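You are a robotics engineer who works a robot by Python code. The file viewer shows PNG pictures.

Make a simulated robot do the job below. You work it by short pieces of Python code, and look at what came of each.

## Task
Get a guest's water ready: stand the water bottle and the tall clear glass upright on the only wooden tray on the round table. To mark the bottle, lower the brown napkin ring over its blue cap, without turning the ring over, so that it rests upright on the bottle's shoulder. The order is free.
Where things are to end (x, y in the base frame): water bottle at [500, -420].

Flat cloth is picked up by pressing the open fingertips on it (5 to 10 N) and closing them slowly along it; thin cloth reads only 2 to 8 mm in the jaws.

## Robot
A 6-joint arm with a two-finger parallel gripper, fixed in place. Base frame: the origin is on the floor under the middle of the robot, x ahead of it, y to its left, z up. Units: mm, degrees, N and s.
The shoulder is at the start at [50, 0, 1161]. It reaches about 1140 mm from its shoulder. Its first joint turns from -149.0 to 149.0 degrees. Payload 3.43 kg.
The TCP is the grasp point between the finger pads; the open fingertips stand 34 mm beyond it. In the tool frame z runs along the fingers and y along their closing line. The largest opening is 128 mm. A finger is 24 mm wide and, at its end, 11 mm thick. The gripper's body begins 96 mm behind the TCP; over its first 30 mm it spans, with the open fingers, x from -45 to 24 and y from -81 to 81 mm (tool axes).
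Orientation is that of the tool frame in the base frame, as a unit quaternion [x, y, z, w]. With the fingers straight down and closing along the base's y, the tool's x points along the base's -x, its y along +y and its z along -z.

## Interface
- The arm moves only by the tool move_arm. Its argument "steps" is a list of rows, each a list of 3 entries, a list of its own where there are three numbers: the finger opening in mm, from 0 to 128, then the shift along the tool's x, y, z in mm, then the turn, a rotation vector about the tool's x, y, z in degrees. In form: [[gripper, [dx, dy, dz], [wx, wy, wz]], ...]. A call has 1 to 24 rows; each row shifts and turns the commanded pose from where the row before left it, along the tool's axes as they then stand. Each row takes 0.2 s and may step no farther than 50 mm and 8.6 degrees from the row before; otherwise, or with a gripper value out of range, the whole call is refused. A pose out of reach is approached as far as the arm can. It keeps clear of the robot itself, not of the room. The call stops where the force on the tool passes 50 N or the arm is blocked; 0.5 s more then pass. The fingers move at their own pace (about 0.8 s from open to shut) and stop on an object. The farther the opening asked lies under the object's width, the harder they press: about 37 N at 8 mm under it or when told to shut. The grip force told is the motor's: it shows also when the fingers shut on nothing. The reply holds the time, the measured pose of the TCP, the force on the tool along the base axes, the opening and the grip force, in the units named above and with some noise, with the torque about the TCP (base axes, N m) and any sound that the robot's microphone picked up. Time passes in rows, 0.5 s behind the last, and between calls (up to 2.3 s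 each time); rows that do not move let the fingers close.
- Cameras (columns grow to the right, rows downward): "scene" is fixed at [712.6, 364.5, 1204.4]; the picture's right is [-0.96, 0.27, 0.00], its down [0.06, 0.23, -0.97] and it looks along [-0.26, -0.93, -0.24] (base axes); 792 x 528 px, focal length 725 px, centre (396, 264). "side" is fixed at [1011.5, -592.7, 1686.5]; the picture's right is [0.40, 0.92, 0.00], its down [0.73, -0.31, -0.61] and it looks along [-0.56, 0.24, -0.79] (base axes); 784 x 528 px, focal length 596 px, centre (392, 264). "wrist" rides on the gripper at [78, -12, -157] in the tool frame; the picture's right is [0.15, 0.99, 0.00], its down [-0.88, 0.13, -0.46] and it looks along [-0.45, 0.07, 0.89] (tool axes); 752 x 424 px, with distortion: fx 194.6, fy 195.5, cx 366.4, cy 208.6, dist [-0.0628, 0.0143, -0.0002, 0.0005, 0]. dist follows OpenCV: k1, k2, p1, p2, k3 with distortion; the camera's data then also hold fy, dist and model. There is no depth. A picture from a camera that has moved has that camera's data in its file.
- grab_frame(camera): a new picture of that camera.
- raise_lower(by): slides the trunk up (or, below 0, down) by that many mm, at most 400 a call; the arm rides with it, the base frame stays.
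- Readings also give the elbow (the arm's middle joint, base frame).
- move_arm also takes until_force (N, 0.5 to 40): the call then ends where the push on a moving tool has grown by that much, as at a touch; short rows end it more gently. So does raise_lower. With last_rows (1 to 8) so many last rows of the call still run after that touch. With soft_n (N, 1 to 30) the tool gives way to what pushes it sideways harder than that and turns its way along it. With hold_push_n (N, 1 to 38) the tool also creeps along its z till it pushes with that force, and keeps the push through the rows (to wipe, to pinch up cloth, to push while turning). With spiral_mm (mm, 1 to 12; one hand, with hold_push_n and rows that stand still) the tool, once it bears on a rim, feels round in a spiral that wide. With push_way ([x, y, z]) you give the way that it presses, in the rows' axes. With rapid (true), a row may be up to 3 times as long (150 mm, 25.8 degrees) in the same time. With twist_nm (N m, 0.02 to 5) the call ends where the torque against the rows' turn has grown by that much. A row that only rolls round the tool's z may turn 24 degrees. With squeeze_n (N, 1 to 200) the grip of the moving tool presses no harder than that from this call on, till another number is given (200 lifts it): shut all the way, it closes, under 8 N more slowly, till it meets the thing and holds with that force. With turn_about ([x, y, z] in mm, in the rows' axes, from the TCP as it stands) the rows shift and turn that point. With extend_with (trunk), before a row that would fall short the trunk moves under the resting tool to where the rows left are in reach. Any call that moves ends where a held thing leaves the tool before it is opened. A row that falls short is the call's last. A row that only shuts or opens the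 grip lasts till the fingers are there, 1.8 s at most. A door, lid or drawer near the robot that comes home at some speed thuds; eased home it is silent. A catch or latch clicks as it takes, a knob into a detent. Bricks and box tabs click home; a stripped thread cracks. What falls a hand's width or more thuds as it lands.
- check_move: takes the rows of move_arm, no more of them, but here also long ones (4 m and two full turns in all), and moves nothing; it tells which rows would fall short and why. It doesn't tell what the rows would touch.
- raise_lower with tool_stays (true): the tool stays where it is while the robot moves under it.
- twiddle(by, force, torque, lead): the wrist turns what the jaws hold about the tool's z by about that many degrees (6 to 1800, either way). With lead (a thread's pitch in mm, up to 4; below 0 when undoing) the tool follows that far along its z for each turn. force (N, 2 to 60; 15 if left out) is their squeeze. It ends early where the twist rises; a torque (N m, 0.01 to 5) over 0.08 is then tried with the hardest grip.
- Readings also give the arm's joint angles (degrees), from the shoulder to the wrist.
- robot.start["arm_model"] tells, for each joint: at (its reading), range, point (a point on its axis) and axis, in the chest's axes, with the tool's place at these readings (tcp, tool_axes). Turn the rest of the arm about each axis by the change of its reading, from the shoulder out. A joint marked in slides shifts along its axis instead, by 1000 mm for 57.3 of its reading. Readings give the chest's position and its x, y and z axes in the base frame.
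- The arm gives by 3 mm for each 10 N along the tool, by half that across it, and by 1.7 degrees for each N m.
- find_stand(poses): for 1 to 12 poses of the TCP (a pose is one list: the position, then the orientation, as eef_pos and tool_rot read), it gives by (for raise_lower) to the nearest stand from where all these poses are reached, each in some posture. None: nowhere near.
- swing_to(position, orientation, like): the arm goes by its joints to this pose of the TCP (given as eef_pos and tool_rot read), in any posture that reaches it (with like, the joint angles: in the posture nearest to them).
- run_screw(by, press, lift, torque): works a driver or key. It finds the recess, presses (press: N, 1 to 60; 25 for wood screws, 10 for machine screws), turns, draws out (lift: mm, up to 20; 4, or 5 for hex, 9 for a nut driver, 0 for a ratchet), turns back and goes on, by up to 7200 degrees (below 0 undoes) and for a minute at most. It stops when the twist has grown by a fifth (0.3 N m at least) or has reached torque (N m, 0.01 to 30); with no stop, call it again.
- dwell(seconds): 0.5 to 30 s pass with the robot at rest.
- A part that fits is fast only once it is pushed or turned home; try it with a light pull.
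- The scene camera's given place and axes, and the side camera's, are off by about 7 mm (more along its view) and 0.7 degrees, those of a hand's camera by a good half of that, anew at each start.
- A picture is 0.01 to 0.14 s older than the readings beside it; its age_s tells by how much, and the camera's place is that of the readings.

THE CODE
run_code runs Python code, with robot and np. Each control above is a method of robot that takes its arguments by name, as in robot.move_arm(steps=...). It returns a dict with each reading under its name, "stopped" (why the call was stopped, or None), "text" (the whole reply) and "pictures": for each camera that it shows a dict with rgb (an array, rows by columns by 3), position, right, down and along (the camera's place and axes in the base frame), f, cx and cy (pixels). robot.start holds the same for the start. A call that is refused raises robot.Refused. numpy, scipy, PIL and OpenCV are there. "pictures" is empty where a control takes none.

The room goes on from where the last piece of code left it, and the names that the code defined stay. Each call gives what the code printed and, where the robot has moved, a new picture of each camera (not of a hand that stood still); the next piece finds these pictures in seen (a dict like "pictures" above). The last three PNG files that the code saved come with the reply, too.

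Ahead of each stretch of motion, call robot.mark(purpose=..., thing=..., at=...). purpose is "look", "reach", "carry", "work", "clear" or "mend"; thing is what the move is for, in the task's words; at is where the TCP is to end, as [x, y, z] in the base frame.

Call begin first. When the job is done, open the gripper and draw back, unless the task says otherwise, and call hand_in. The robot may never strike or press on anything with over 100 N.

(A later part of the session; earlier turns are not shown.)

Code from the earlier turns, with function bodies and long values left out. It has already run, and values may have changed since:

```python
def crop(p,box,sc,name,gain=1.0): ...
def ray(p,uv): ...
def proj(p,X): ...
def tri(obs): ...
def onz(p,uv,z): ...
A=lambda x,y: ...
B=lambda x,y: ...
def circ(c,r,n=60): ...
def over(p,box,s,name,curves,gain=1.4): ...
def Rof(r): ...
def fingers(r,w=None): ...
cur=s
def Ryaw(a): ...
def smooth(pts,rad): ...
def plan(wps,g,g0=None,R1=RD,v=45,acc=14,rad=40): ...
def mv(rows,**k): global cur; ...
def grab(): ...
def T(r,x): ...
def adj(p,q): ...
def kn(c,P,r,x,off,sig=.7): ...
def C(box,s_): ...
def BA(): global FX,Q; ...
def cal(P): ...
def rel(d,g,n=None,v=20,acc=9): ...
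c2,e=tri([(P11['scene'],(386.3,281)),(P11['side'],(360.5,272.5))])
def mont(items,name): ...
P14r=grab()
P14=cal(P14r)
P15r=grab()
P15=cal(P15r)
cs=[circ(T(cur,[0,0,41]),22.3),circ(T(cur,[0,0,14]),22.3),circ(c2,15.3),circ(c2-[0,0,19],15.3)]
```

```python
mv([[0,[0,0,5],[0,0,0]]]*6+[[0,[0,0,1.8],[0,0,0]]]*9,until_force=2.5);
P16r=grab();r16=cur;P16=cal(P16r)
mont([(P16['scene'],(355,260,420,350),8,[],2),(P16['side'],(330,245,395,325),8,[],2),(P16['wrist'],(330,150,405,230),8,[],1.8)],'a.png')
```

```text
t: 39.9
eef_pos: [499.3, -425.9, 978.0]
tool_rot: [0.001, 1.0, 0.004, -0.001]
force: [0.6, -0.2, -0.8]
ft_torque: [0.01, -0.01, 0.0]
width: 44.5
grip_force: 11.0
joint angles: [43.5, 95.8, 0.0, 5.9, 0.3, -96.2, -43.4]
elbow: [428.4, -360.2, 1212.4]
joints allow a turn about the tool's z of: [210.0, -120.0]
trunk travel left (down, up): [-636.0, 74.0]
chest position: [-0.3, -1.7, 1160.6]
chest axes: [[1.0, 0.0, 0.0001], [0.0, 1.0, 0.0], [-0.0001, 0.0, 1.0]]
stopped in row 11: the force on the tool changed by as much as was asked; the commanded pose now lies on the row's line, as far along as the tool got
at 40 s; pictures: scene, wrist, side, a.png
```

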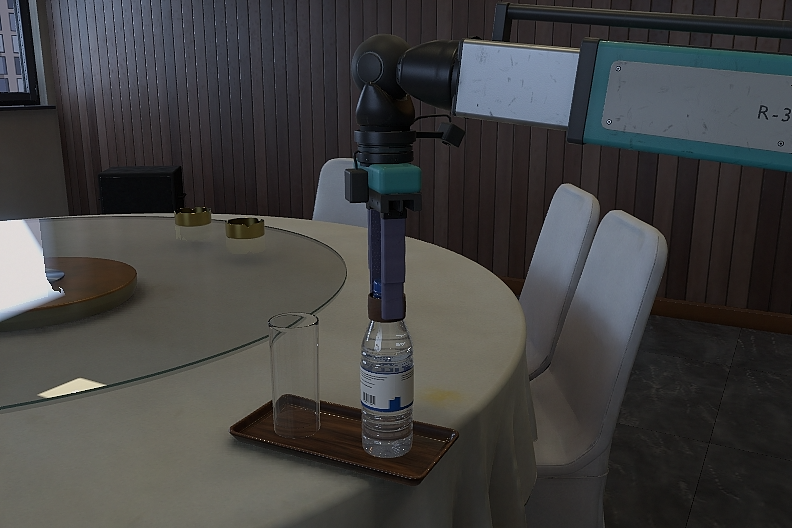

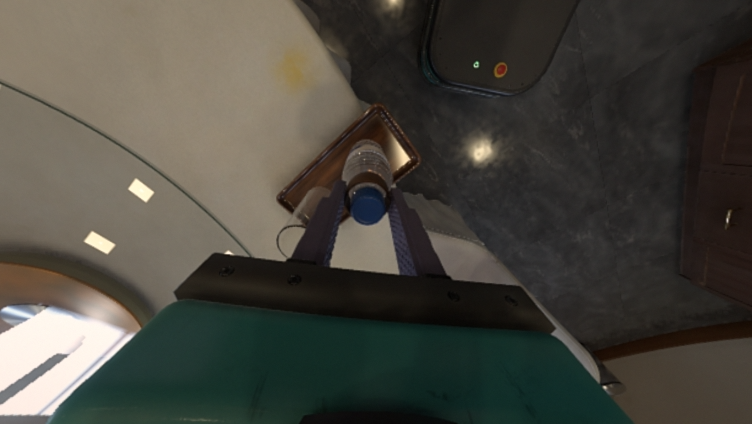

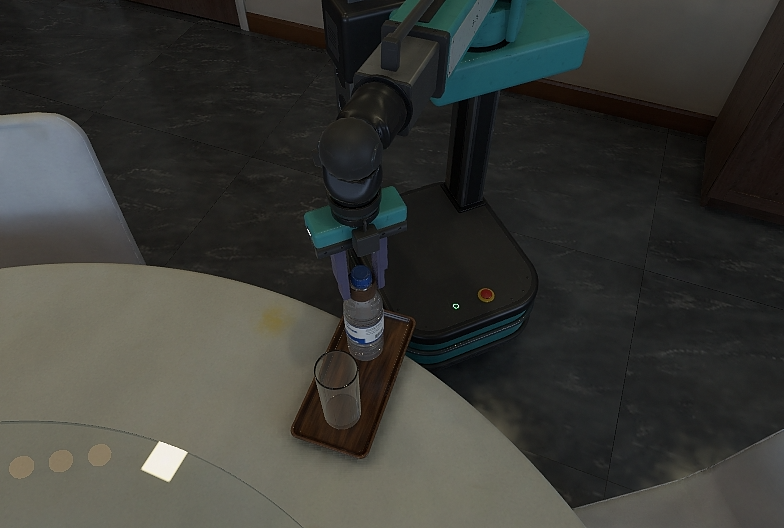

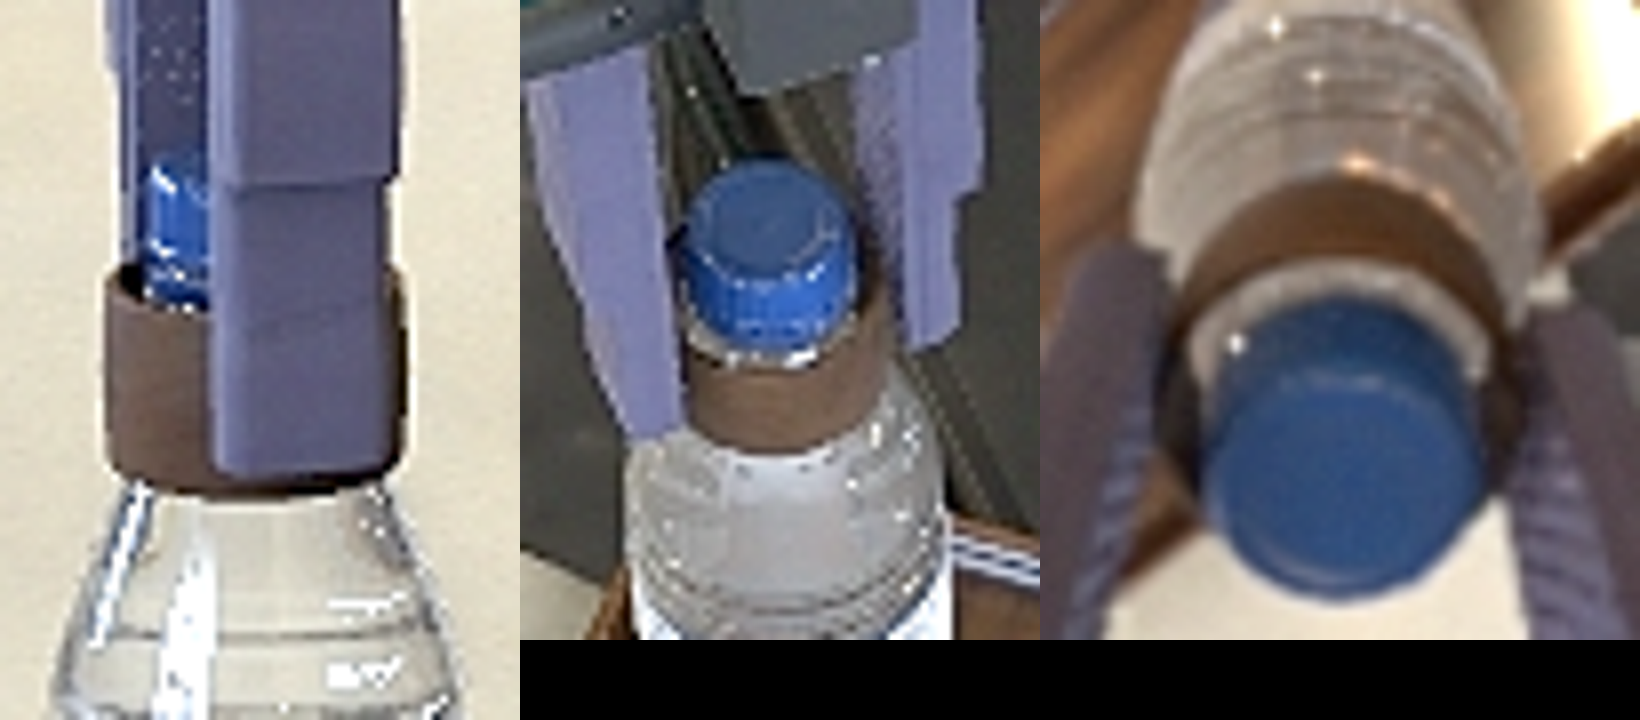

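```python
robot.mark(purpose='clear',thing='brown napkin ring',at=[499,-425,1125])
mv([[80,[0,0,0],[0,0,0]]])
mv(rel([0,0,147],80,v=40,acc=14));
P17r=grab();P17=cal(P17r)
crop(P17['scene'],(210,255,480,500),4,'a.png',1.6)
crop(P17['side'],(270,245,440,470),4,'b.png',1.6)
```

```text
t: 40.8
eef_pos: [499.1, -425.9, 977.9]
tool_rot: [0.001, 1.0, 0.004, -0.001]
force: [0.4, -0.5, 0.2]
mean force: [0.19, 0.01, -0.16]
ft_torque: [-0.02, -0.03, 0.0]
width: 80.2
grip_force: 0.0
joint angles: [43.5, 95.8, 0.0, 5.9, 0.3, -96.1, -43.4]
elbow: [428.4, -360.2, 1212.4]
joints allow a turn about the tool's z of: [210.0, -120.0]
trunk travel left (down, up): [-636.0, 74.0]
chest position: [-0.3, -1.7, 1160.6]
chest axes: [[1.0, 0.0, 0.0001], [0.0, 1.0, 0.0], [-0.0001, 0.0, 1.0]]
t: 42.6
eef_pos: [497.8, -424.8, 1124.2]
tool_rot: [0.001, 1.0, 0.004, -0.001]
force: [0.5, 0.8, 0.2]
ft_torque: [0.01, -0.02, 0.03]
width: 80.2
grip_force: 0.0
joint angles: [43.6, 108.7, 0.0, 7.7, 0.3, -109.1, -43.4]
elbow: [428.1, -362.9, 1340.0]
joints allow a turn about the tool's z of: [10.0, -120.0]
trunk travel left (down, up): [-636.0, 74.0]
chest position: [-0.4, -1.8, 1160.6]
chest axes: [[1.0, 0.0, 0.0002], [0.0, 1.0, 0.0001], [-0.0002, -0.0001, 1.0]]
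at 43 s; pictures: scene, wrist, side, a.png, b.png
```

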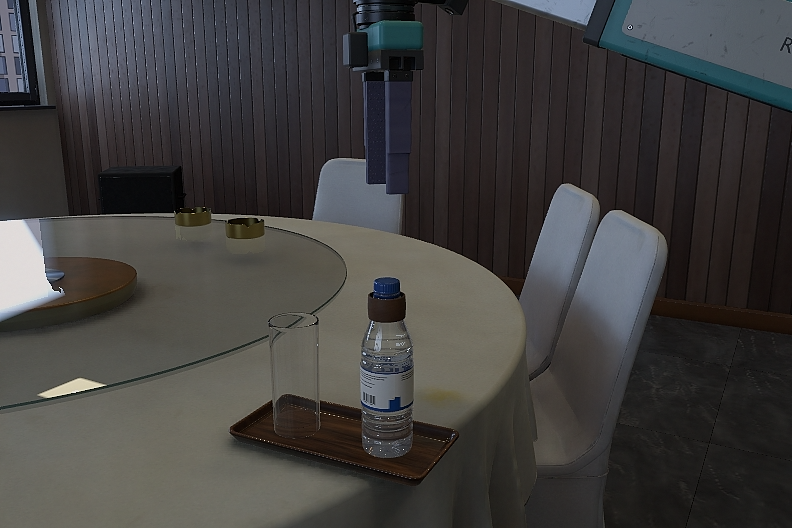

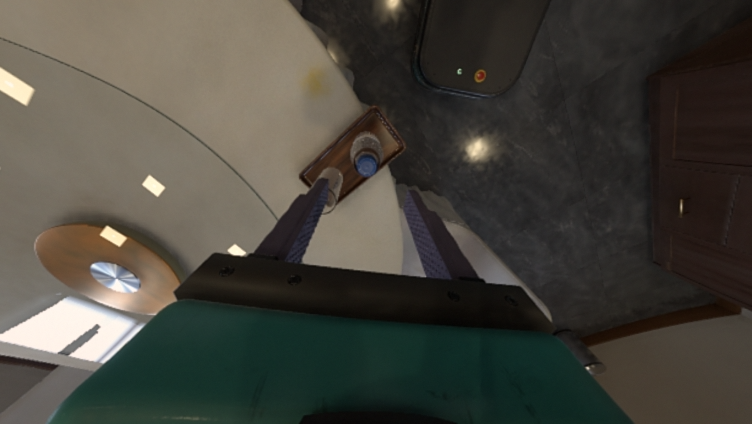

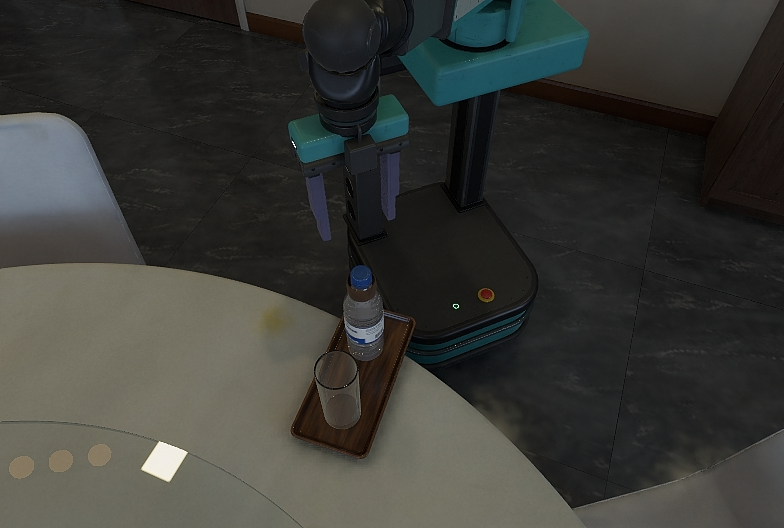

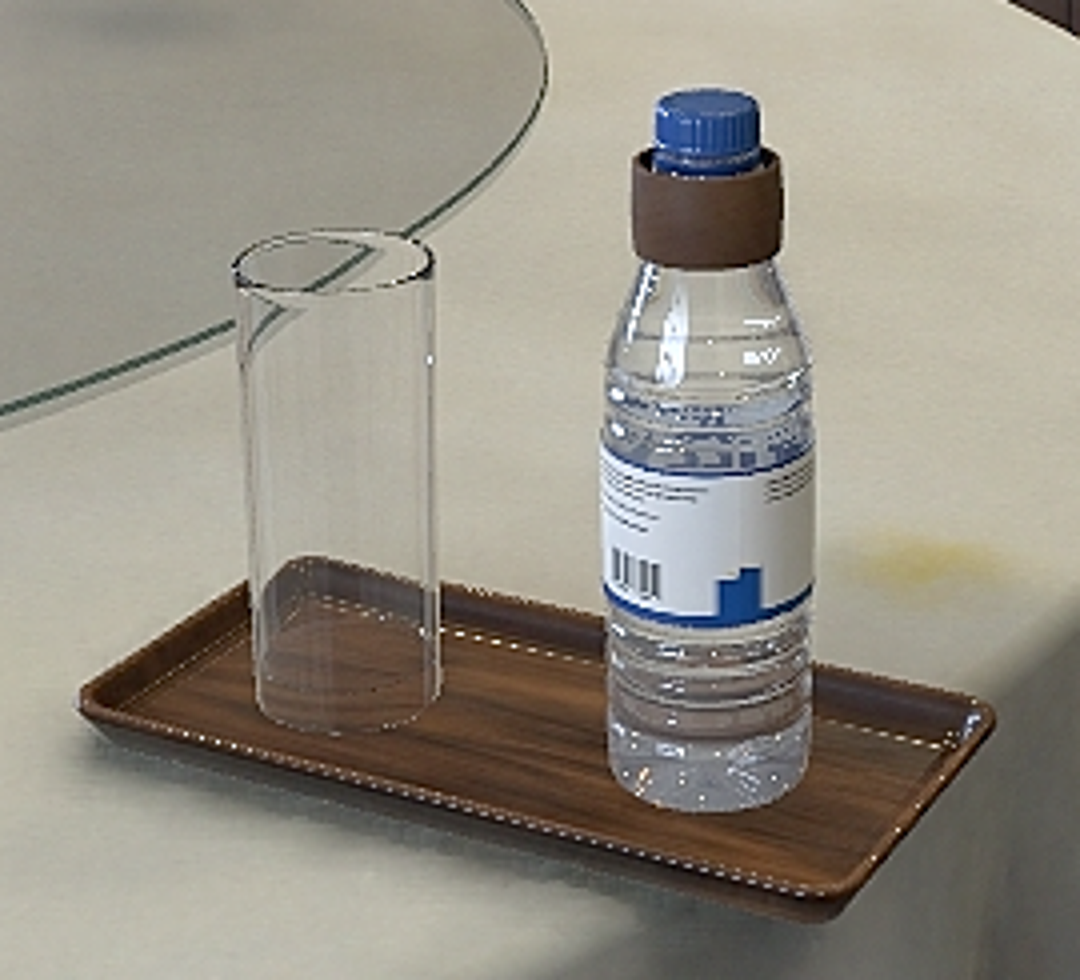

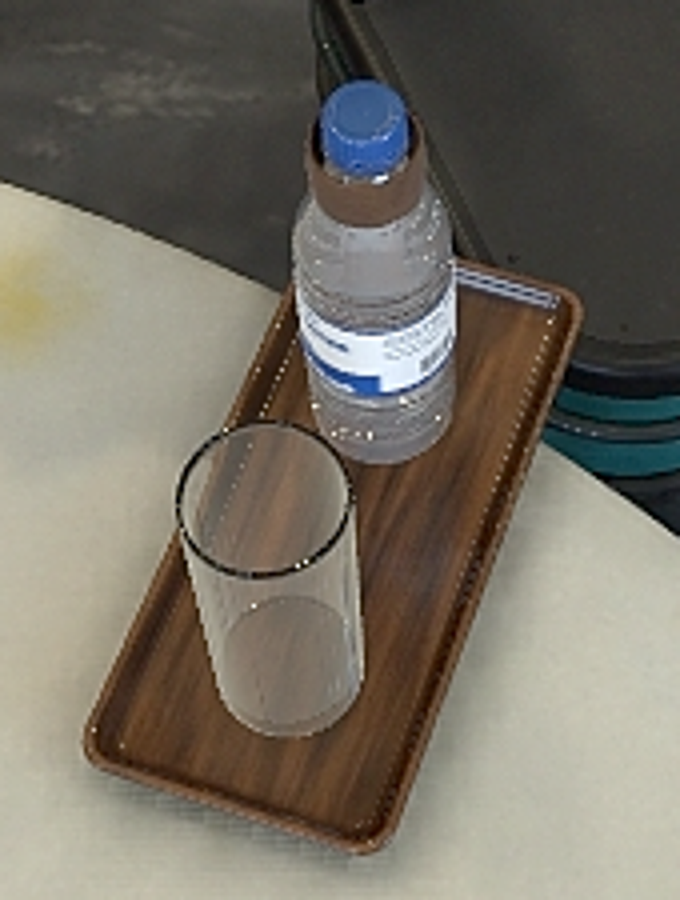

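Request:
hand_in()

```text
Handed in.
```

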